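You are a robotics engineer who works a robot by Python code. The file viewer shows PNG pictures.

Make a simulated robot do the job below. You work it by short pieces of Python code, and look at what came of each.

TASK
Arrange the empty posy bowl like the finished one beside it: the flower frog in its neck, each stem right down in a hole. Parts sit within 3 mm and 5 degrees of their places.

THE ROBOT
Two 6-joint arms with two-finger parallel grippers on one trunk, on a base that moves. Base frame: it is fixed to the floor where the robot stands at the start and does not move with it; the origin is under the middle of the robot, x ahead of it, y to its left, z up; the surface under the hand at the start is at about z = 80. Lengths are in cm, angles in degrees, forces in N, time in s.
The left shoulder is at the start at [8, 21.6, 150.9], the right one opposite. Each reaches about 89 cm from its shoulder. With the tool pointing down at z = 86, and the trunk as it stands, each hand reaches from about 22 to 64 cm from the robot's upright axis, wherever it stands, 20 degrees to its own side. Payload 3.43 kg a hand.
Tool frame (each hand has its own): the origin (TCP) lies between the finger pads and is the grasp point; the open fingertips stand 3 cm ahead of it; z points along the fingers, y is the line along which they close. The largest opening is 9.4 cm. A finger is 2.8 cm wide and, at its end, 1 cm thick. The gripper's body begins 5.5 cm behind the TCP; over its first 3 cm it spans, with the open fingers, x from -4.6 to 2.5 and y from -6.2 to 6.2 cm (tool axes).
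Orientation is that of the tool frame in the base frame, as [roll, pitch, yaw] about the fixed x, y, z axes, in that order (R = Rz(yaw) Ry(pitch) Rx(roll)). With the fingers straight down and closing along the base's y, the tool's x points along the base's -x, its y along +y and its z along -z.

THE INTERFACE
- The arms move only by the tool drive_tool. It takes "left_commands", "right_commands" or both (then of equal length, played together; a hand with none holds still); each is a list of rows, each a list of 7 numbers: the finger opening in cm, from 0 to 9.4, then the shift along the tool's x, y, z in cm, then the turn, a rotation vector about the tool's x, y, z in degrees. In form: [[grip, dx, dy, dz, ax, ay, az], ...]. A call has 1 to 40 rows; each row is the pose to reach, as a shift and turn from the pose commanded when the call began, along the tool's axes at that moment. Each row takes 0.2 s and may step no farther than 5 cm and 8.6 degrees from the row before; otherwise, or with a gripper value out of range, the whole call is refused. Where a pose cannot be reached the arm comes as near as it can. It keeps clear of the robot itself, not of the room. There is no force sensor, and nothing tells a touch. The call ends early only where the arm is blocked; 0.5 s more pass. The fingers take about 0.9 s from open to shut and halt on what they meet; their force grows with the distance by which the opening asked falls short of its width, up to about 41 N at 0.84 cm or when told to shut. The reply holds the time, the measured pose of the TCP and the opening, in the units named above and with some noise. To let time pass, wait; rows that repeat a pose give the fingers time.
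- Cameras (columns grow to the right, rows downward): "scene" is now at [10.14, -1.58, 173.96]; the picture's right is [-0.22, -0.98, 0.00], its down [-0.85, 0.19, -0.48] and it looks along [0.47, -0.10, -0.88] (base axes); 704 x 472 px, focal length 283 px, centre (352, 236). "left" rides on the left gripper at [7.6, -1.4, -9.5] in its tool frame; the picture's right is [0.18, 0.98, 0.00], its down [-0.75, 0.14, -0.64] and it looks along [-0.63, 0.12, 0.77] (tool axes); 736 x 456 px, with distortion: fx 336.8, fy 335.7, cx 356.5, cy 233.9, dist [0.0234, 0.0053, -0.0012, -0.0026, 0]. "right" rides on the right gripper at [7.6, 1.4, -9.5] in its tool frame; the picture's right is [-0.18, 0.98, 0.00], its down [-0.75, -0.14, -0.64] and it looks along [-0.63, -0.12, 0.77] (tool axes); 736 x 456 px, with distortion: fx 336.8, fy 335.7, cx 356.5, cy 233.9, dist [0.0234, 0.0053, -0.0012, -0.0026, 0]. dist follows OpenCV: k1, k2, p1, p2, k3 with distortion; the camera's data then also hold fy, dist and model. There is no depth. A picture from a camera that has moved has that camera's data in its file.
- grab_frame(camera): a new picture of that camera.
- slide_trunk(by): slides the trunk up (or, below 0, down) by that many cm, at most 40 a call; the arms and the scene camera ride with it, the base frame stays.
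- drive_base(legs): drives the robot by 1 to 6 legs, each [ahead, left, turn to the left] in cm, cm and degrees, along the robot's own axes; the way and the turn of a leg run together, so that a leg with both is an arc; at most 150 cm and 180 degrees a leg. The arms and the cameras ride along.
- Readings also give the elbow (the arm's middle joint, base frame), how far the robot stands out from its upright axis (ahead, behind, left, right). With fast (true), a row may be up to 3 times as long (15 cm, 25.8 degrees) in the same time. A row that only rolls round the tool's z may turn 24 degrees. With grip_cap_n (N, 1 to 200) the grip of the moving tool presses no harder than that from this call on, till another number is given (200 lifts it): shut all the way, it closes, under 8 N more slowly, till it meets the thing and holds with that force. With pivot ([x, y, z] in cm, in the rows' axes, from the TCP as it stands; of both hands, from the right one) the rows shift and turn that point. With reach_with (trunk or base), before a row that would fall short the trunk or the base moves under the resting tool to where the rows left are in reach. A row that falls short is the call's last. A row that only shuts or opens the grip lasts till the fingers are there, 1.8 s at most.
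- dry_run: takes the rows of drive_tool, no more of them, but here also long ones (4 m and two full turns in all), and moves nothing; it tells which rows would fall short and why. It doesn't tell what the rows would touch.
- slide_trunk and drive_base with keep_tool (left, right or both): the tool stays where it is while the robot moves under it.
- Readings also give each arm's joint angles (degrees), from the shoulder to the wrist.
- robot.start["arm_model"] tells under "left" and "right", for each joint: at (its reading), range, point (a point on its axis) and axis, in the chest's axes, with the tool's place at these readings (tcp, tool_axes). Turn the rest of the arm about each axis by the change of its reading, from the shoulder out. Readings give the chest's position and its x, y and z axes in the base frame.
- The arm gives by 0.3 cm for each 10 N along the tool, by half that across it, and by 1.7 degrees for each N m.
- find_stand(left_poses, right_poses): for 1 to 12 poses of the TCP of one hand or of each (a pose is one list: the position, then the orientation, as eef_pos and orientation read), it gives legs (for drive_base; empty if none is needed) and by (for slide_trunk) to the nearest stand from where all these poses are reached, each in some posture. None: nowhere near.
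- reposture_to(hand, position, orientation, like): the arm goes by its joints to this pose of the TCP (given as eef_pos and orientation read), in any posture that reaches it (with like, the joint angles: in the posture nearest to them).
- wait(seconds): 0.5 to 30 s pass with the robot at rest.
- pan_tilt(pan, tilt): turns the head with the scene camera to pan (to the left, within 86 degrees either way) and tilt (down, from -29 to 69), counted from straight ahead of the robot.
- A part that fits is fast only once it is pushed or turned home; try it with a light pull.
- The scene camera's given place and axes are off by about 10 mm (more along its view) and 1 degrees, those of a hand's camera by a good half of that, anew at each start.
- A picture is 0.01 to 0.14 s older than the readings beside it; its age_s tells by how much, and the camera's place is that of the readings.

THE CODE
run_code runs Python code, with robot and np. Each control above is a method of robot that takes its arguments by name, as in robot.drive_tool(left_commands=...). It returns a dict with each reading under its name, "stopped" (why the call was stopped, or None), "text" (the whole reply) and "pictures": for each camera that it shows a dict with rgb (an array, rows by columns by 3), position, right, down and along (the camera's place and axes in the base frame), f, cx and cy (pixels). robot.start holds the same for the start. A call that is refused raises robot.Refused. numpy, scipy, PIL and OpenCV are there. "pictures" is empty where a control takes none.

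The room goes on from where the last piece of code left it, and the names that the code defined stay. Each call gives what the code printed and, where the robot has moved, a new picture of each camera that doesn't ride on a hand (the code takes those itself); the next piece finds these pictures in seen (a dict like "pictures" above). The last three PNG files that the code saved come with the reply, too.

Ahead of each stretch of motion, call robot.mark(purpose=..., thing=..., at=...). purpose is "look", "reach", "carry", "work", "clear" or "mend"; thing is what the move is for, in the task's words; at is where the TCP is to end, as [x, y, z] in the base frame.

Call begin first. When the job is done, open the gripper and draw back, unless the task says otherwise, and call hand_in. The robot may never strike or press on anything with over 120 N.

Request:
begin()

```text
The code runs in /workdir/runs/start0.
time: 0.0
left_eef_pos: [64.13, 15.16, 114.26]
left_orientation: [180.0, 0.0, 180.0]
left_opening: 9.38
left_joint angles: [-6.5, 39.5, 0.0, 74.7, 0.0, -114.2, 6.5]
left_elbow: [33.9, 18.41, 125.27]
right_eef_pos: [46.1, -36.63, 99.91]
right_orientation: [-180.0, -0.1, -180.0]
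right_opening: 9.42
right_joint angles: [21.6, 9.1, 0.0, 96.2, 0.0, -105.3, -21.6]
right_elbow: [16.75, -25.15, 115.72]
trunk travel left (down, up): [-84.0, 0.0]
robot x, y, heading: [0.01, -0.25, 0.2]
stands out: [68.7, 33.2, 30.4, 42.9]
chest position: [0.01, -0.01, 150.85]
chest axes: [[1.0, 0.0, -0.0003], [0.0, 1.0, 0.0], [0.0003, 0.0, 1.0]]
head pan, tilt: [-12.5, 61.1]
at 0 s; pictures: scene
```

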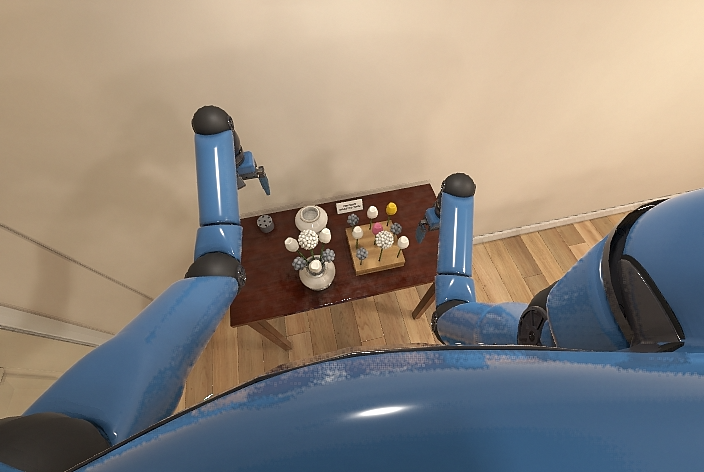

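```python
from PIL import Image
import cv2, json
print(robot.start.keys())
print(robot.start['arm_model'])
def save(p,name,box=None,s=1):
    im=Image.fromarray(p['rgb'])
    if box: im=im.crop(box)
    if s!=1: im=im.resize((int(im.width*s),int(im.height*s)),Image.LANCZOS)
    im.save(name)
P={}
for c in ['scene','left','right']:
    r=robot.grab_frame(camera=c)
    P[c]=r['pictures'][c]
    print({k:v for k,v in P[c].items() if k!='rgb'})
save(P['scene'],'s.png',(220,170,450,330),5)
save(P['left'],'l.png',None,2)
save(P['right'],'r.png',None,2)
```

```text
dict_keys(['stopped', 'text', 'time', 'left_eef_pos', 'left_orientation', 'left_opening', 'left_joint angles', 'left_elbow', 'right_eef_pos', 'right_orientation', 'right_opening', 'right_joint angles', 'right_elbow', 'trunk travel left (down, up)', 'robot x, y, heading', 'stands out', 'chest position', 'chest axes', 'head pan, tilt', 'pictures', 'arm_model'])
{'left': {'at': [-6.54, 39.48, 0.0, 74.69, 0.0, -114.17, 6.54], 'range': [[-107.0, 107.0], [-66.0, 124.0], [0.0, 0.0], [2.0, 147.0], [-164.0, 164.0], [-115.0, 115.0], [-172.0, 172.0]], 'point': [[7.96, 21.57, 10.21], [7.96, 21.57, 0.02], [14.83, 20.78, -8.37], [33.7, 18.62, -25.59], [44.42, 17.39, -24.8], [63.99, 15.14, -15.96], [63.99, 15.14, -22.96]], 'axis': [[-0.0003, 0.0, 1.0], [-0.1139, -0.9935, 0.0], [0.0, 0.0, 0.0], [-0.1139, -0.9935, 0.0], [-0.9063, 0.1039, -0.4097], [-0.1139, -0.9935, 0.0], [-0.0003, 0.0, 1.0]], 'slides': [False, False, False, False, False, False, False], 'tcp': [63.99, 15.14, -36.46], 'tool_axes': [[-1.0, 0.0, -0.0003], [0.0, 1.0, 0.0], [0.0003, 0.0, -1.0]]}, 'right': {'at': [21.61, 9.13, 0.0, 96.22, -0.01, -105.34, -21.61], 'range': [[-107.0, 107.0], [-66.0, 124.0], [0.0, 0.0], [2.0, 147.0], [-164.0, 164.0], [-115.0, 115.0], [-172.0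, 172.0]], 'point': [[7.96, -21.56, 10.21], [7.96, -21.56, 0.02], [9.57, -22.19, -10.71], [16.71, -25.02, -35.17], [26.73, -28.99, -36.05], [46.09, -36.66, -30.33], [46.1, -36.66, -37.33]], 'axis': [[0.0003, 0.0, -1.0], [-0.3682, -0.9297, -0.0001], [0.0, 0.0, 0.0], [-0.3682, -0.9297, -0.0001], [0.8965, -0.3551, 0.2649], [-0.3683, -0.9297, 0.0], [0.0003, -0.0001, -1.0]], 'slides': [False, False, False, False, False, False, False], 'tcp': [46.1, -36.66, -50.83], 'tool_axes': [[-1.0, 0.0, -0.0003], [0.0, 1.0, -0.0001], [0.0003, -0.0001, -1.0]]}}
{'position': array([ 10.14,  -1.58, 173.96]), 'right': array([-0.2163, -0.9763,  0.    ]), 'down': array([-0.8548,  0.1894, -0.4831]), 'along': array([ 0.4716, -0.1045, -0.8756]), 'f': 283.2, 'cx': 352.0, 'cy': 236.0, 'age_s': 0.043}
{'position': array([ 56.4 ,  13.72, 123.78]), 'right': array([-0.1835,  0.983 ,  0.0011]), 'down': array([0.754 , 0.14  , 0.6418]), 'along': array([ 0.6307,  0.1186, -0.7669]), 'f': 336.8, 'cx': 356.5, 'cy': 233.9, 'fy': 335.7, 'dist': array([ 0.0234,  0.0053, -0.0012, -0.0026,  0.    ]), 'model': 'radial', 'age_s': 0.026}
{'position': array([ 38.54, -35.33, 109.47]), 'right': array([1.844e-01, 9.828e-01, 1.000e-04]), 'down': array([ 0.7534, -0.1414,  0.6421]), 'along': array([ 0.6311, -0.1184, -0.7665]), 'f': 336.8, 'cx': 356.5, 'cy': 233.9, 'fy': 335.7, 'dist': array([ 0.0234,  0.0053, -0.0012, -0.0026,  0.    ]), 'model': 'radial', 'age_s': 0.037}
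at 0 s; pictures: s.png, l.png, r.png
```

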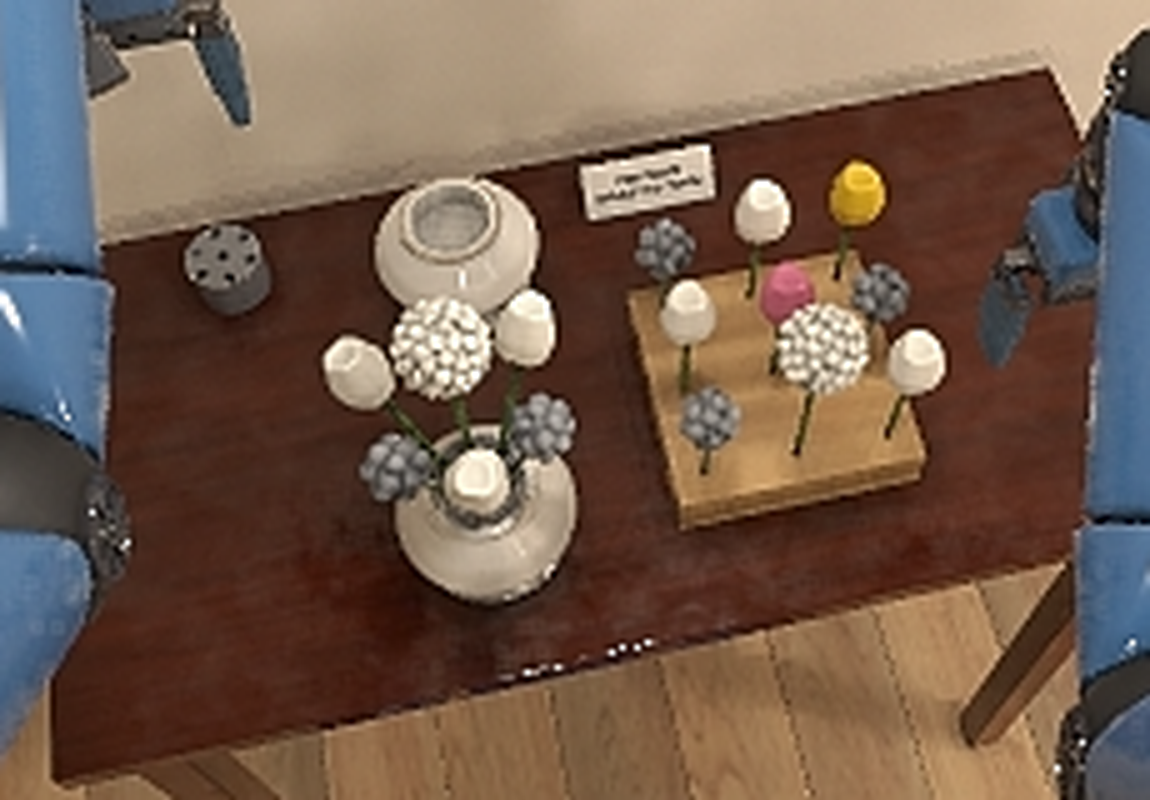

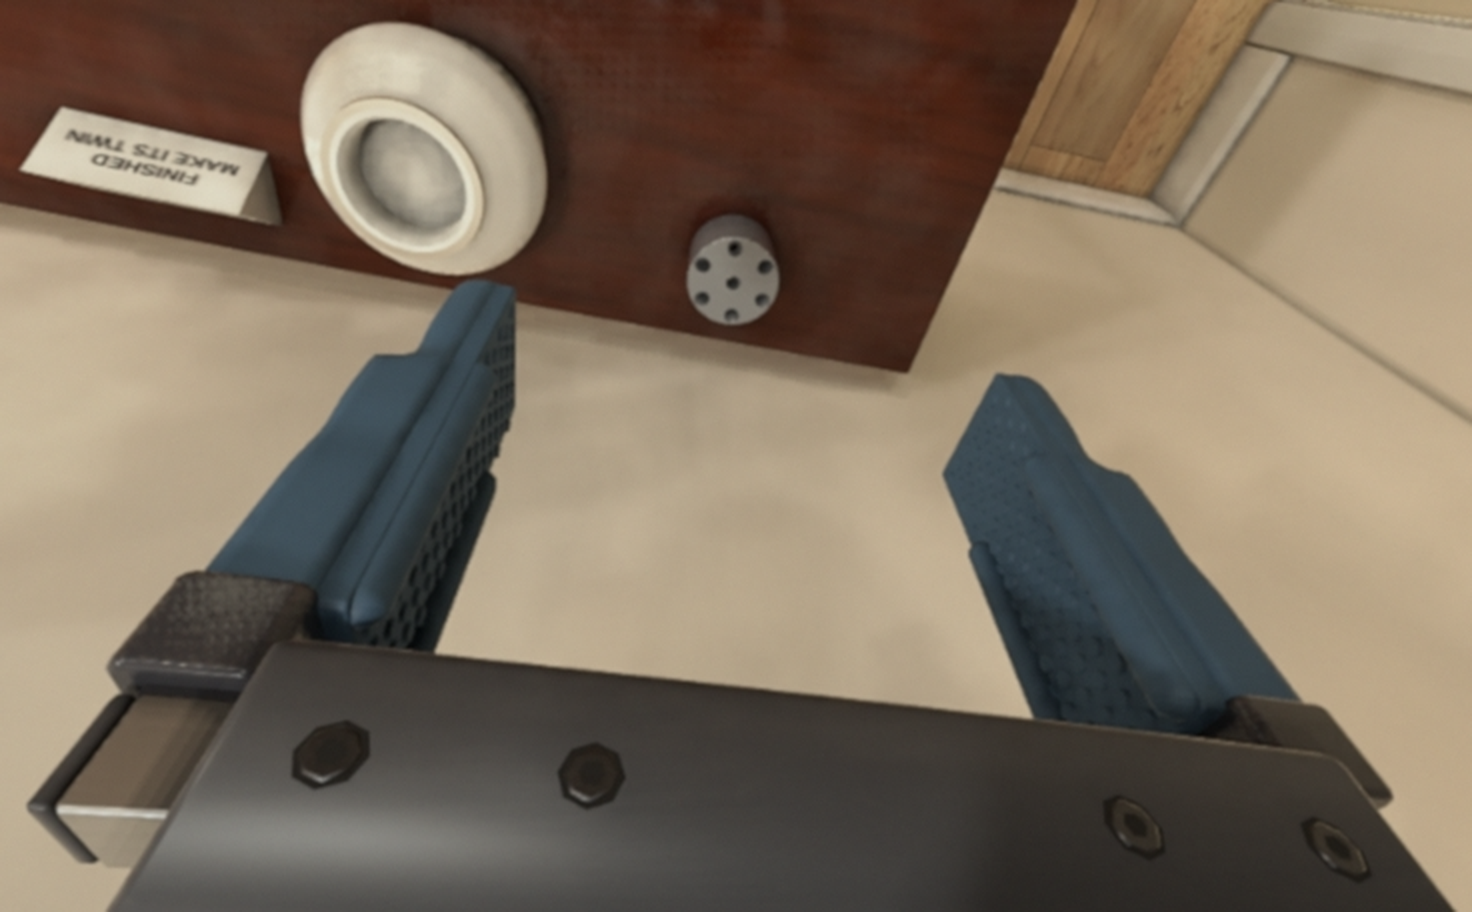

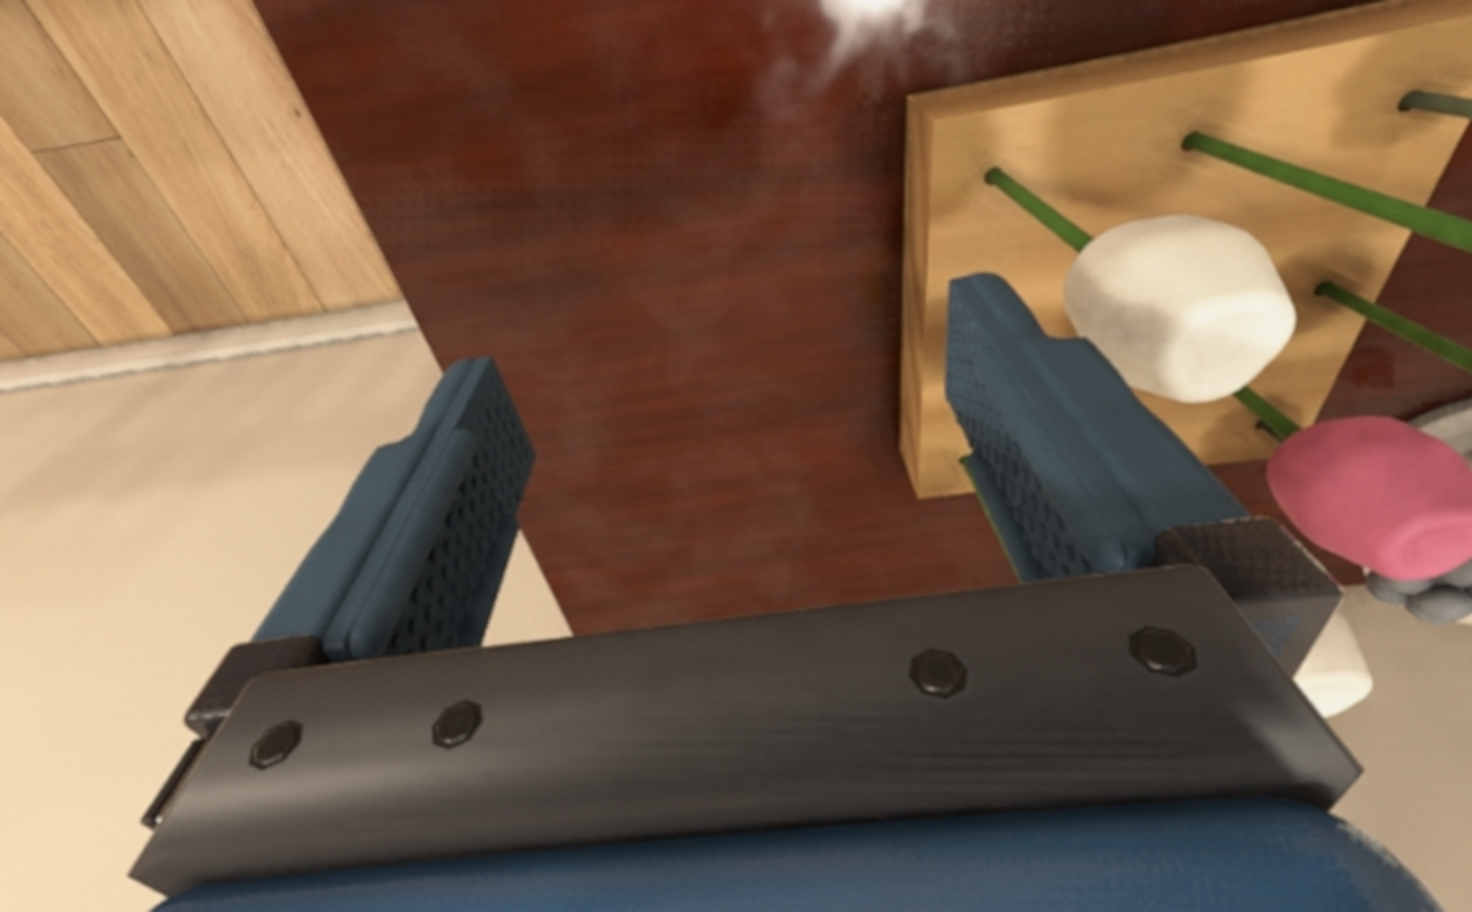

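```python
from scipy.spatial.transform import Rotation as Rot
np.set_printoptions(precision=2,suppress=True,linewidth=150)
def Kd(p):
    K=np.array([[p['f'],0,p['cx']],[0,p.get('fy',p['f']),p['cy']],[0,0,1.]])
    d=np.array(p.get('dist',np.zeros(5)),float)
    return K,d
def camR(p): 
    R=np.array([p['right'],p['down'],p['along']],float).T
    U,S,Vt=np.linalg.svd(R); return U@Vt
def ray(p,u,v):
    K,d=Kd(p)
    x=cv2.undistortPoints(np.array([[[u,v]]],float),K,d)[0,0]
    r=camR(p)@np.array([x[0],x[1],1]); return np.array(p['position'],float),r/np.linalg.norm(r)
def onz(p,u,v,z):
    o,r=ray(p,u,v); return o+r*(z-o[2])/r[2]
def proj(p,X):
    X=np.atleast_2d(np.array(X,float)); K,d=Kd(p)
    Xc=(X-np.array(p['position']))@camR(p)
    uv,_=cv2.projectPoints(Xc.reshape(-1,1,3),np.zeros(3),np.zeros(3),K,d)
    return uv.reshape(-1,2)
def tri(obs):
    A=np.zeros((3,3));b=np.zeros(3)
    rs=[ray(*o) for o in obs]
    for o,r in rs:
        M=np.eye(3)-np.outer(r,r);A+=M;b+=M@o
    X=np.linalg.solve(A,b)
    return X,[np.linalg.norm(np.cross(X-o,r)) for o,r in rs]
def grab(c,n=4):
    ps=[robot.grab_frame(camera=c)['pictures'][c] for i in range(n)]
    p=dict(ps[-1]); p['rgb']=np.clip(np.mean([q['rgb'].astype(float) for q in ps],0)+.5,0,255).astype(np.uint8)
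    for k in ['position','right','down','along']: p[k]=np.mean([q[k] for q in ps],0)
    return p
S0=grab('scene',12);L0=grab('left',6);R0=grab('right',6)
save(S0,'s.png',(275,195,355,305),10)
save(S0,'s2.png',(335,190,425,285),10)
save(L0,'l.png',(130,0,410,180),5)
sp=lambda x,y:(220+x/5-.5,170+y/5-.5)
for n,(x,y) in dict(FL=(55,785),BR=(1050,68),blockFL=(682,528),blockFR=(920,480),frog=(235,290),bowl=(462,270),fin=(488,545)).items():
    print(n,onz(S0,*sp(x,y),80))
print('frog top',tri([(S0,*sp(224,254)),(L0,733/2-.25,282/2-.25)]))
print('neck',tri([(S0,*sp(450,217)),(L0,402/2-.25,176/2-.25)]))
print('table corner', onz(L0,908/2,373/2,80))
```

```text
FL [36.71 32.62 80.  ]
BR [ 78.59 -50.28  80.  ]
blockFL [ 45.1  -10.73  80.  ]
blockFR [ 44.97 -28.2   80.  ]
frog [71.53 18.56 80.  ]
bowl [69.53  1.21 80.  ]
fin [46.81  2.8  80.  ]
frog top (array([76.34, 19.24, 78.29]), [np.float64(0.32687571383373676), np.float64(0.32687571383373615)])
neck (array([69.2 ,  0.9 , 88.56]), [np.float64(0.44770896675808586), np.float64(0.4477089667580717)])
table corner [80.48 33.3  80.  ]
at 0 s; pictures: s.png, s2.png, l.png
```

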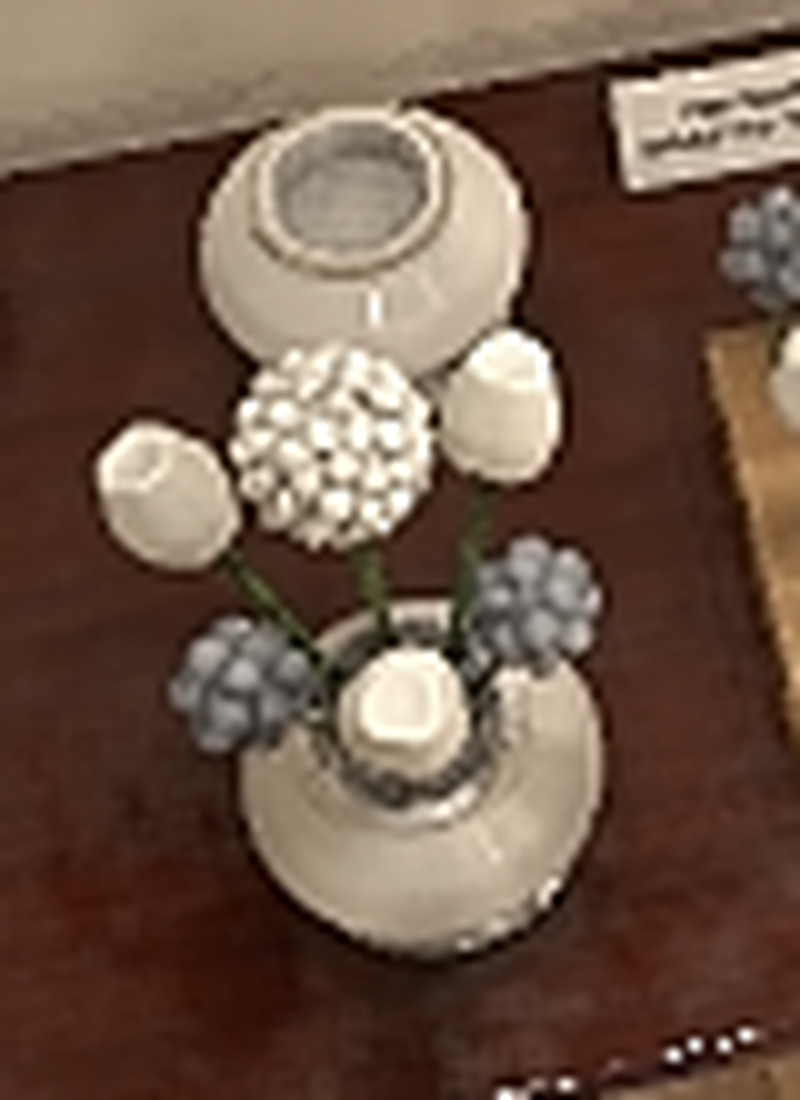

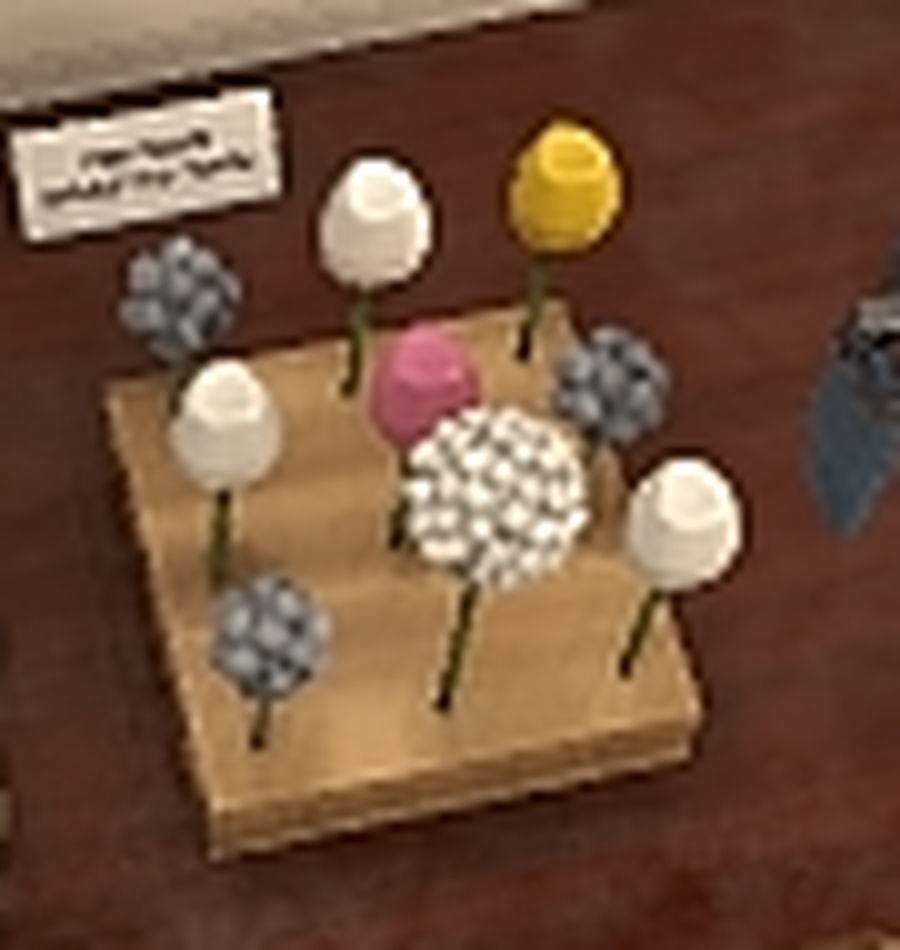

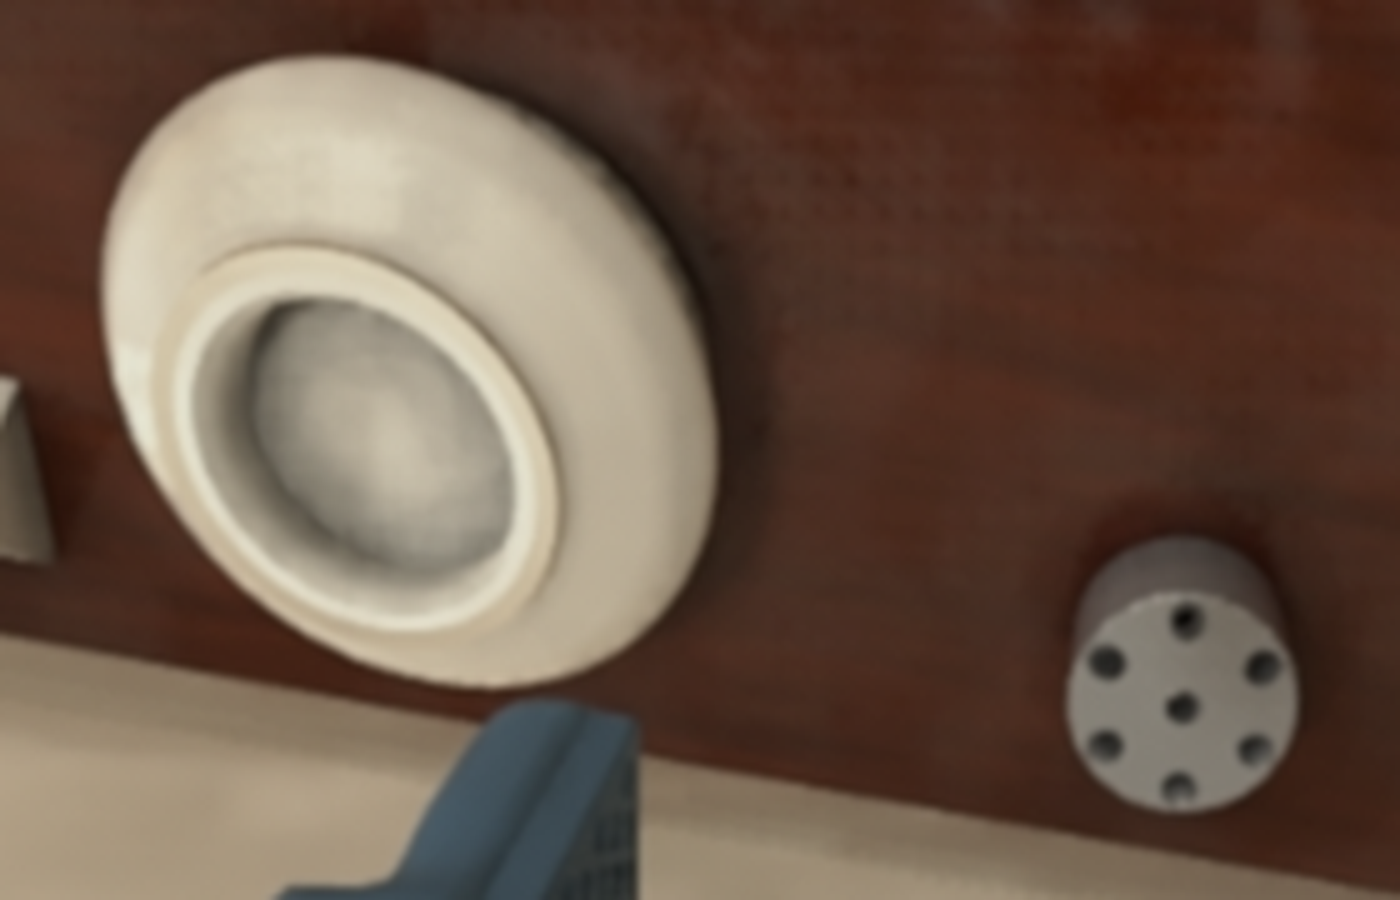

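```python
s2=lambda x,y:(335+(x+.5)/10-.5,190+(y+.5)/10-.5)
s1=lambda x,y:(275+(x+.5)/10-.5,195+(y+.5)/10-.5)
h2=lambda x,y:((x+.5)/2-.5,(y+.5)/2-.5)
pairs={'holeFR':((626,672),(992,177)),'holeFM':((443,706),(1190,142)),'holeFL':((258,744),(1408,102)),
 'holeML':((217,585),(1324,290)),'blockFRbot':((690,756),(908,97)),'blockFRtop':((703,712),(932,118)),'blockBRtop':((563,300),(918,497)),
 'tulipFRtop':((692,500),(1228,335)),'pinktop':((432,358),(1440,542))}
for n,(a,b) in pairs.items():
    print(n,tri([(S0,*s2(*a)),(R0,*h2(*b))]))
print('card',tri([(S0,*s2(10,128)),(L0,*h2(243,215))]),tri([(S0,*s2(272,88)),(L0,*h2(20,170))]),tri([(S0,*s2(28,240)),(L0,*h2(268,152))]),tri([(S0,*s2(283,197)),(L0,*h2(62,107))]))
for z in [76,78,80,82]:
    print(z,onz(L0,*h2(908,373),z),onz(L0,*h2(1078,0),z),onz(L0,*h2(0,203),z),onz(S0,*sp(55,785),z),onz(S0,*sp(110,245),z),onz(S0,*sp(1050,68),z),onz(R0,*h2(250,0),z),onz(R0,*h2(570,635),z))
save(R0,'r.png',(430,0,736,330),4)
```

```text
holeFR (array([ 48.17, -26.37,  82.31]), [np.float64(0.32496454378366246), np.float64(0.3249645437836475)])
holeFM (array([ 48.16, -19.6 ,  82.71]), [np.float64(0.3440243528731593), np.float64(0.34402435287315236)])
holeFL (array([ 48.17, -12.89,  82.89]), [np.float64(0.42913427915194907), np.float64(0.42913427915195906)])
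holeML (array([ 54.74, -12.99,  83.02]), [np.float64(0.6912081276115036), np.float64(0.6912081276114882)])
blockFRbot (array([ 45.9 , -28.68,  78.39]), [np.float64(0.19393270679060556), np.float64(0.19393270679059874)])
blockFRtop (array([ 45.93, -28.6 ,  82.13]), [np.float64(0.1090182647341191), np.float64(0.10901826473411655)])
blockBRtop (array([ 63.62, -28.82,  82.88]), [np.float64(0.6616875745113278), np.float64(0.6616875745113278)])
tulipFRtop (array([ 47.15, -26.16,  96.89]), [np.float64(0.15591657784489873), np.float64(0.1559165778448703)])
pinktop (array([ 53.84, -19.69,  97.28]), [np.float64(0.3830533584445504), np.float64(0.38305335844454025)])
card (array([74.48, -9.42, 84.82]), [np.float64(0.44816320224451794), np.float64(0.4481632022445072)]) (array([ 74.05, -19.67,  85.12]), [np.float64(0.5461864609001731), np.float64(0.546186460900182)]) (array([72.27, -9.57, 80.41]), [np.float64(0.5692663899232748), np.float64(0.5692663899232618)]) (array([ 72.  , -19.83,  80.59]), [np.float64(0.5858042332392397), np.float64(0.5858042332392591)])
76 [82.64 35.03 76.  ] [57.1 35.4 76. ] [ 81.53 -30.33  76.  ] [37.84 34.08 76.  ] [80.66 29.08 76.  ] [ 81.5  -52.35  76.  ] [ 38.52 -54.2   76.  ] [ 81.43 -55.27  76.  ]
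78 [81.54 34.14 78.  ] [57.07 34.49 78.  ] [ 80.48 -28.48  78.  ] [37.28 33.35 78.  ] [79.22 28.46 78.  ] [ 80.05 -51.32  78.  ] [ 38.52 -53.07  78.  ] [ 78.87 -54.07  78.  ]
80 [80.45 33.25 80.  ] [57.04 33.58 80.  ] [ 79.43 -26.64  80.  ] [36.71 32.62 80.  ] [77.78 27.83 80.  ] [ 78.59 -50.28  80.  ] [ 38.52 -51.94  80.  ] [ 76.31 -52.88  80.  ]
82 [79.35 32.36 82.  ] [57.02 32.67 82.  ] [ 78.38 -24.8   82.  ] [36.15 31.89 82.  ] [76.34 27.21 82.  ] [ 77.13 -49.24  82.  ] [ 38.52 -50.82  82.  ] [ 73.74 -51.69  82.  ]
at 0 s; pictures: r.png
```

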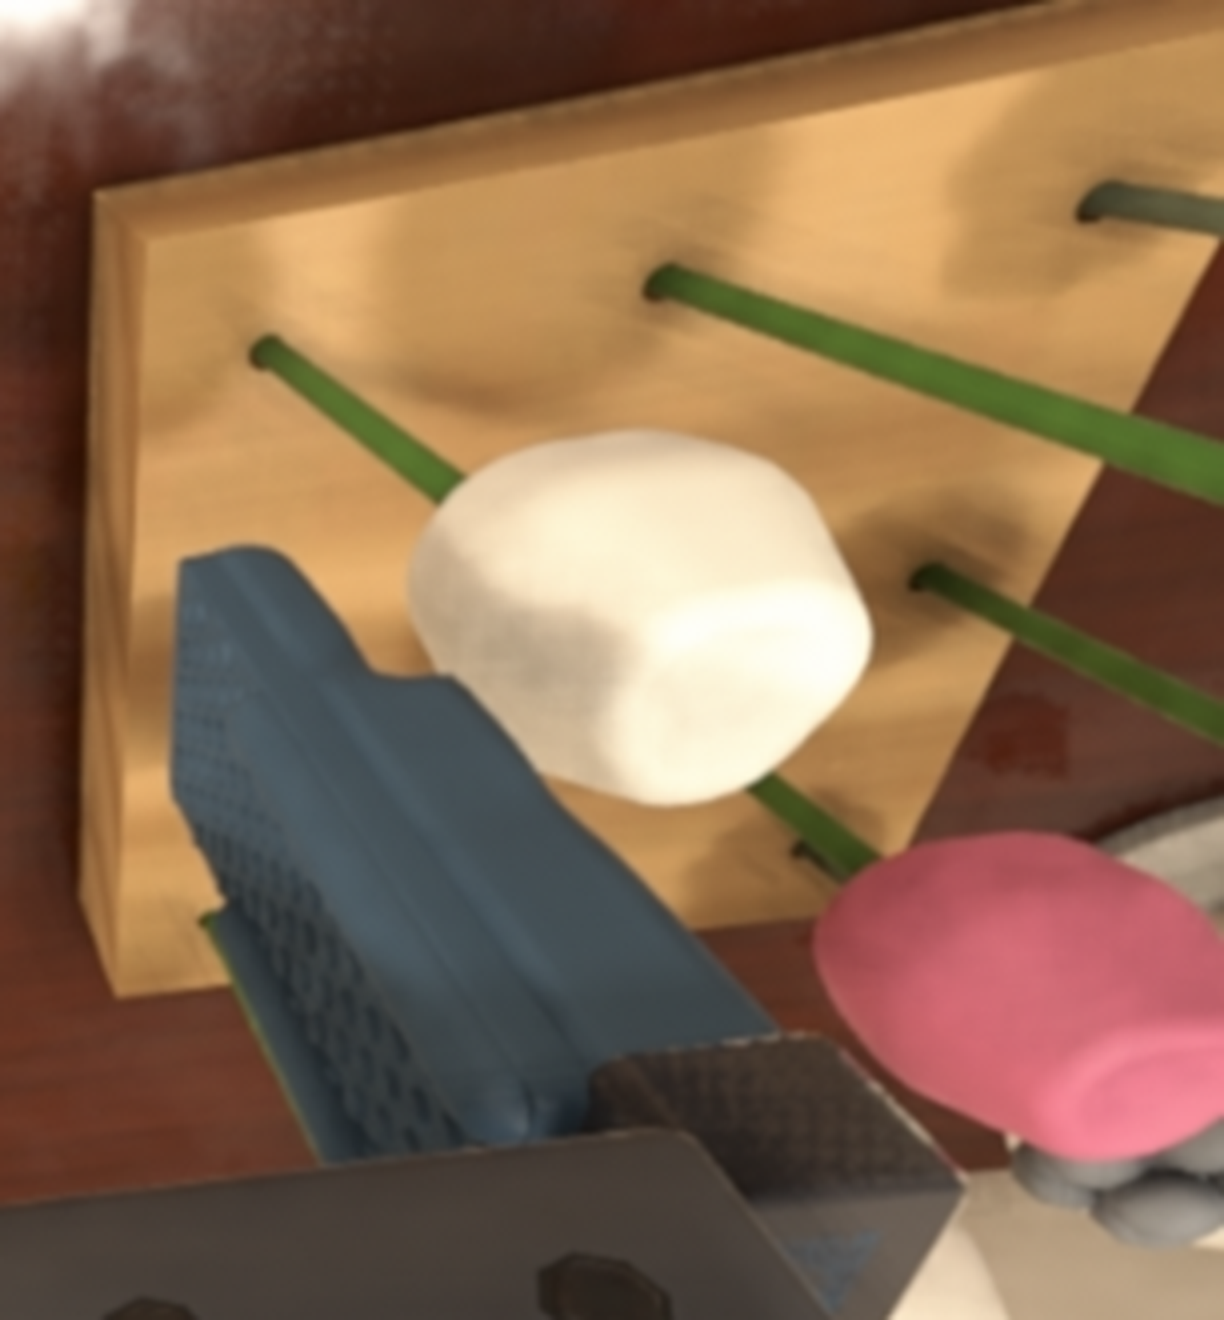

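```python
zs=83.0
base={'FL':(258,744),'FM':(443,706),'FR':(626,672),'ML':(217,585),'MM':(397,547),'BL':(177,410),'BM':(349,390),'BR':(525,354)}
head={'FL':(272,636),'FM':(495,495),'FR':(683,525),'ML':(226,428),'MM':(426,392),'BL':(180,297),'BM':(376,224),'BR':(566,188),'MR':(610,386)}
B={k:onz(S0,*s2(*v),zs) for k,v in base.items()}
B['MR']=2*B['MM']-B['ML']
for k in head:
    zz=np.linspace(83,110,541); uv=proj(S0,np.c_[np.full(541,B[k][0]),np.full(541,B[k][1]),zz])
    e=np.linalg.norm(uv-np.array(s2(*head[k])),axis=1); print(k,B[k],zz[e.argmin()],e.min().round(2))
l5=lambda x,y:(130+(x+.5)/5-.5,(y+.5)/5-.5)
for z in [83,84,85]:
    pts=np.array([onz(L0,*l5(*q),z) for q in [(1182,707),(1186,621),(1263,666),(1254,748),(1178,787),(1105,745),(1106,662)]])
    print(z,pts[0],np.linalg.norm(pts[1:]-pts[0],axis=1),np.degrees(np.arctan2(*(pts[1:]-pts[0])[:,[1,0]].T)),np.linalg.norm(onz(L0,*l5(1066,700),z)-onz(L0,*l5(1299,700),z)),onz(L0,*l5(1186,592),z),onz(L0,*l5(1188,535),80))
print('feet',onz(S0,288,347,0),onz(S0,416,317,0))
print('floor/wall',onz(S0,480,240,0),onz(S0,600,212,0),onz(R0,*h2(0,390),0),onz(R0,*h2(410,325),0))
for z in [87,88,89]:
    pts=np.array([onz(L0,*l5(*q),z) for q in [(190,400),(290,296),(420,345),(515,490),(410,612),(260,540)]])
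    A=np.c_[2*pts[:,:2],np.ones(len(pts))];s=np.linalg.lstsq(A,(pts[:,:2]**2).sum(1),rcond=None)[0];print(z,s[:2],np.sqrt(s[2]+s[0]**2+s[1]**2))
save(S0,'s.png',(150,90,550,390),3)
```

```text
FL [ 47.67 -12.87  83.  ] 91.75 0.7
FM [ 47.67 -19.53  83.  ] 98.7 0.89
FR [ 47.54 -26.17  83.  ] 94.35 0.76
ML [ 53.99 -12.86  83.  ] 94.4 0.44
MM [ 54.08 -19.54  83.  ] 94.1 0.56
BL [ 61.37 -13.03  83.  ] 90.85 0.28
BM [ 60.82 -19.46  83.  ] 94.15 0.93
BR [ 60.91 -26.29  83.  ] 94.0 0.61
MR [ 54.16 -26.23  83.  ] 91.9 0.29
83 [74.43 18.38 83.  ] [2.25 2.3  2.21 2.24 2.24 2.27] [-170.96  128.95   69.79    8.86  -51.61 -111.16] 5.947144637222366 [71.5  17.88 83.  ] [71.16 17.94 80.  ]
84 [73.99 18.26 84.  ] [2.19 2.24 2.15 2.19 2.19 2.21] [-170.96  128.95   69.79    8.86  -51.61 -111.16] 5.801309800605831 [71.13 17.78 84.  ] [71.16 17.94 80.  ]
85 [73.55 18.15 85.  ] [2.14 2.18 2.1  2.13 2.13 2.16] [-170.96  128.95   69.79    8.86  -51.61 -111.16] 5.6554749639892945 [70.76 17.67 85.  ] [71.16 17.94 80.  ]
feet [40.44 29.52  0.  ] [ 40.73 -48.08   0.  ]
floor/wall [  81.47 -108.65    0.  ] [  84.06 -204.9     0.  ] [  85.45 -179.64    0.  ] [ 85.82 -99.25   0.  ]
87 [70.64 -0.03] 3.1092329697489425
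88 [70.26  0.34] 3.0246969999357787
89 [69.87  0.72] 2.9401610301220704
at 0 s; pictures: s.png
```

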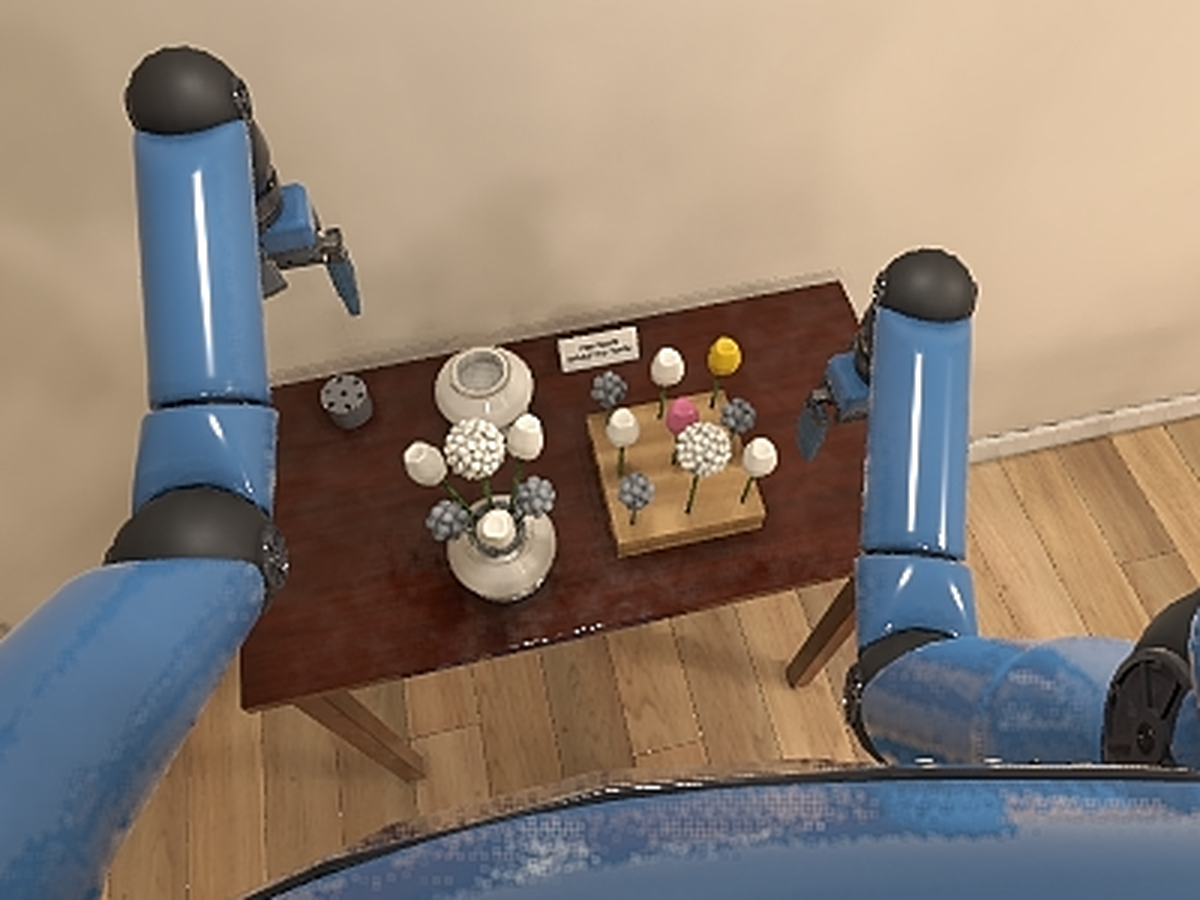

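```python
from scipy.optimize import least_squares
Lh={'blue':8.5,'tulip':11.2,'pom':15.7}
obs=[('pom',None,(335,445)),('tulip',180,(405,715)),('tulip',60,(165,497)),('tulip',-60,(500,407)),('blue',120,(238,685)),('blue',-120,(538,603))]
def fm(x):
    cx,cy,zt,tl,az=x; r=[]
    for k,a,uv in obs:
        if a is None: X=np.array([cx,cy,zt+Lh[k]])
        else:
            e=np.array([np.cos(np.radians(a+az)),np.sin(np.radians(a+az)),0])
            X=np.array([cx,cy,zt])+2.0*e+Lh[k]*(np.sin(np.radians(tl))*e+np.cos(np.radians(tl))*np.array([0,0,1]))
        r+=list(proj(S0,X)[0]-s1(*uv))
    r+=list(proj(S0,[cx,cy,84])[0]-s1(420,778))
    return np.array(r)
s=least_squares(fm,[47,3,89,18,0]);print(s.x,s.fun)
cx,cy,zt,tl,az=s.x
e=np.array([np.cos(np.radians(az)),np.sin(np.radians(az)),0]);X=np.array([cx,cy,zt])+2.0*e+8.5*(np.sin(np.radians(tl))*e+np.cos(np.radians(tl))*np.array([0,0,1]))
print('far blue would be at',(proj(S0,X)[0]-[275,195])*10)
AM=robot.start['arm_model']
JI=[0,1,3,4,5,6]
def fk(h,q,allp=False):
    m=AM[h];R=np.eye(3);t=np.zeros(3);pts=[]
    for i,j in enumerate(JI):
        a=np.array(m['axis'][j]);a=a/np.linalg.norm(a);p=np.array(m['point'][j])
        pts.append(R@p+t)
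        Rj=Rot.from_rotvec(a*np.radians(q[i]-m['at'][j])).as_matrix()
        t=t+R@(p-Rj@p);R=R@Rj
    T=R@np.array(m['tcp'])+t;Rt=R@np.array(m['tool_axes']).T
    return (T,Rt,pts) if allp else (T,Rt)
def ik(h,p,R,chest,q0=None,head=0):
    Rc=Rot.from_euler('z',head,degrees=True).as_matrix()
    p=Rc.T@(np.array(p)-chest);R=Rc.T@R
    if q0 is None:q0=[0,35,70,0,-100,0]
    def f(q):
        T,Rt=fk(h,q);return np.r_[T-p,20*Rot.from_matrix(Rt@R.T).as_rotvec()]
    s=least_squares(f,q0,bounds=([-107,-66,2,-164,-140,-200],[107,124,147,164,140,200]))
    return s.x,np.linalg.norm(s.fun)
RD=np.diag([-1.,1,-1])
print(ik('right',[46.1,-36.63,99.91],RD,np.array([0,0,150.85])))
```

```text
[47.48  2.21 91.83 19.66  4.87] [-0.32  0.28  0.06  0.   -0.3  -0.26  0.23 -0.42  0.55  0.19 -0.78  0.36  0.68 -0.2 ]
far blue would be at [325.76 428.22]
(array([  21.57,    9.1 ,   96.06,   -0.01, -105.17,  -21.57]), np.float64(1.0109840964654556e-14))
at 0 s; pictures: none, as the robot has not moved
```

```python
def Rof(o): return Rot.from_euler('xyz',o,degrees=True).as_matrix()
st=robot.start
def tool_plane(p,pos,R,u,v,ax,val):
    o,r=ray(p,u,v);o=R.T@(o-pos);r=R.T@r
    return o+r*(val-o[ax])/r[ax]
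pl,Rl=np.array(st['left_eef_pos']),Rof(st['left_orientation'])
pr,Rr=np.array(st['right_eef_pos']),Rof(st['right_orientation'])
for q in [(952,280),(990,275),(1045,338),(1088,340),(1140,400),(1245,518),(1160,540),(1275,520),(1340,592),(1205,567),(1360,770),(492,358),(462,360),(410,440),(382,447),(255,640),(235,645),(187,718),(250,680),(132,875)]:
    print(q,tool_plane(R0,pr,Rr,*h2(*q),0,1.4),tool_plane(R0,pr,Rr,*h2(*q),0,2.5))
for q in [(952,280),(947,397),(965,450),(1020,575)]: print(q,tool_plane(R0,pr,Rr,*h2(*q),1,4.7))
for q in [(492,358),(535,458),(518,520),(485,645)]: print(q,tool_plane(R0,pr,Rr,*h2(*q),1,-4.7))
save(S0,'s.png',(185,100,285,230),8)
save(S0,'s2.png',(400,165,490,275),8)
print((proj(S0,[L0['position'],pl])-[185,100])*8,(proj(S0,[R0['position'],pr])-[400,165])*8)
```

```text
(952, 280) [1.4  4.7  2.42] [2.5  4.09 0.29]
(990, 275) [1.4  5.37 2.36] [2.5  4.64 0.24]
(1045, 338) [ 1.4   5.48 -0.04] [ 2.5   4.73 -1.73]
(1088, 340) [ 1.4   6.02 -0.29] [ 2.5   5.18 -1.94]
(1140, 400) [ 1.4   6.02 -1.93] [ 2.5   5.18 -3.29]
(1245, 518) [ 1.4   6.04 -4.22] [ 2.5   5.2  -5.17]
(1160, 540) [ 1.4   5.11 -4.39] [ 2.5   4.43 -5.31]
(1275, 520) [ 1.4   6.29 -4.3 ] [ 2.5   5.4  -5.23]
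(1340, 592) [ 1.4   6.27 -5.28] [ 2.5   5.39 -6.04]
(1205, 567) [ 1.4   5.34 -4.81] [ 2.5   4.62 -5.66]
(1360, 770) [ 1.4   5.33 -6.93] [ 2.5   4.62 -7.39]
(492, 358) [ 1.4  -4.42  2.42] [ 2.5  -3.4   0.29]
(462, 360) [ 1.4  -5.1   2.55] [ 2.5  -3.96  0.39]
(410, 440) [ 1.4  -5.27 -0.11] [ 2.5  -4.1  -1.79]
(382, 447) [ 1.4  -5.76 -0.2 ] [ 2.5  -4.5  -1.86]
(255, 640) [ 1.4  -5.87 -4.21] [ 2.5  -4.59 -5.16]
(235, 645) [ 1.4  -6.12 -4.26] [ 2.5 -4.8 -5.2]
(187, 718) [ 1.4  -6.11 -5.26] [ 2.5  -4.79 -6.03]
(250, 680) [ 1.4  -5.58 -4.83] [ 2.5  -4.35 -5.67]
(132, 875) [ 1.4  -5.54 -6.95] [ 2.5  -4.32 -7.41]
(952, 280) [1.4  4.7  2.43]
(947, 397) [-1.27  4.7   2.41]
(965, 450) [-1.6  4.7  1. ]
(1020, 575) [-1.72  4.7  -2.17]
(492, 358) [ 1.1 -4.7  3. ]
(535, 458) [-1.56 -4.7   2.84]
(518, 520) [-1.67 -4.7   0.85]
(485, 645) [-1.89 -4.7  -2.18]
[[455.1  649.87]
 [500.48 666.32]] [[443.59 582.93]
 [316.98 525.4 ]]
at 0 s; pictures: s.png, s2.png
```

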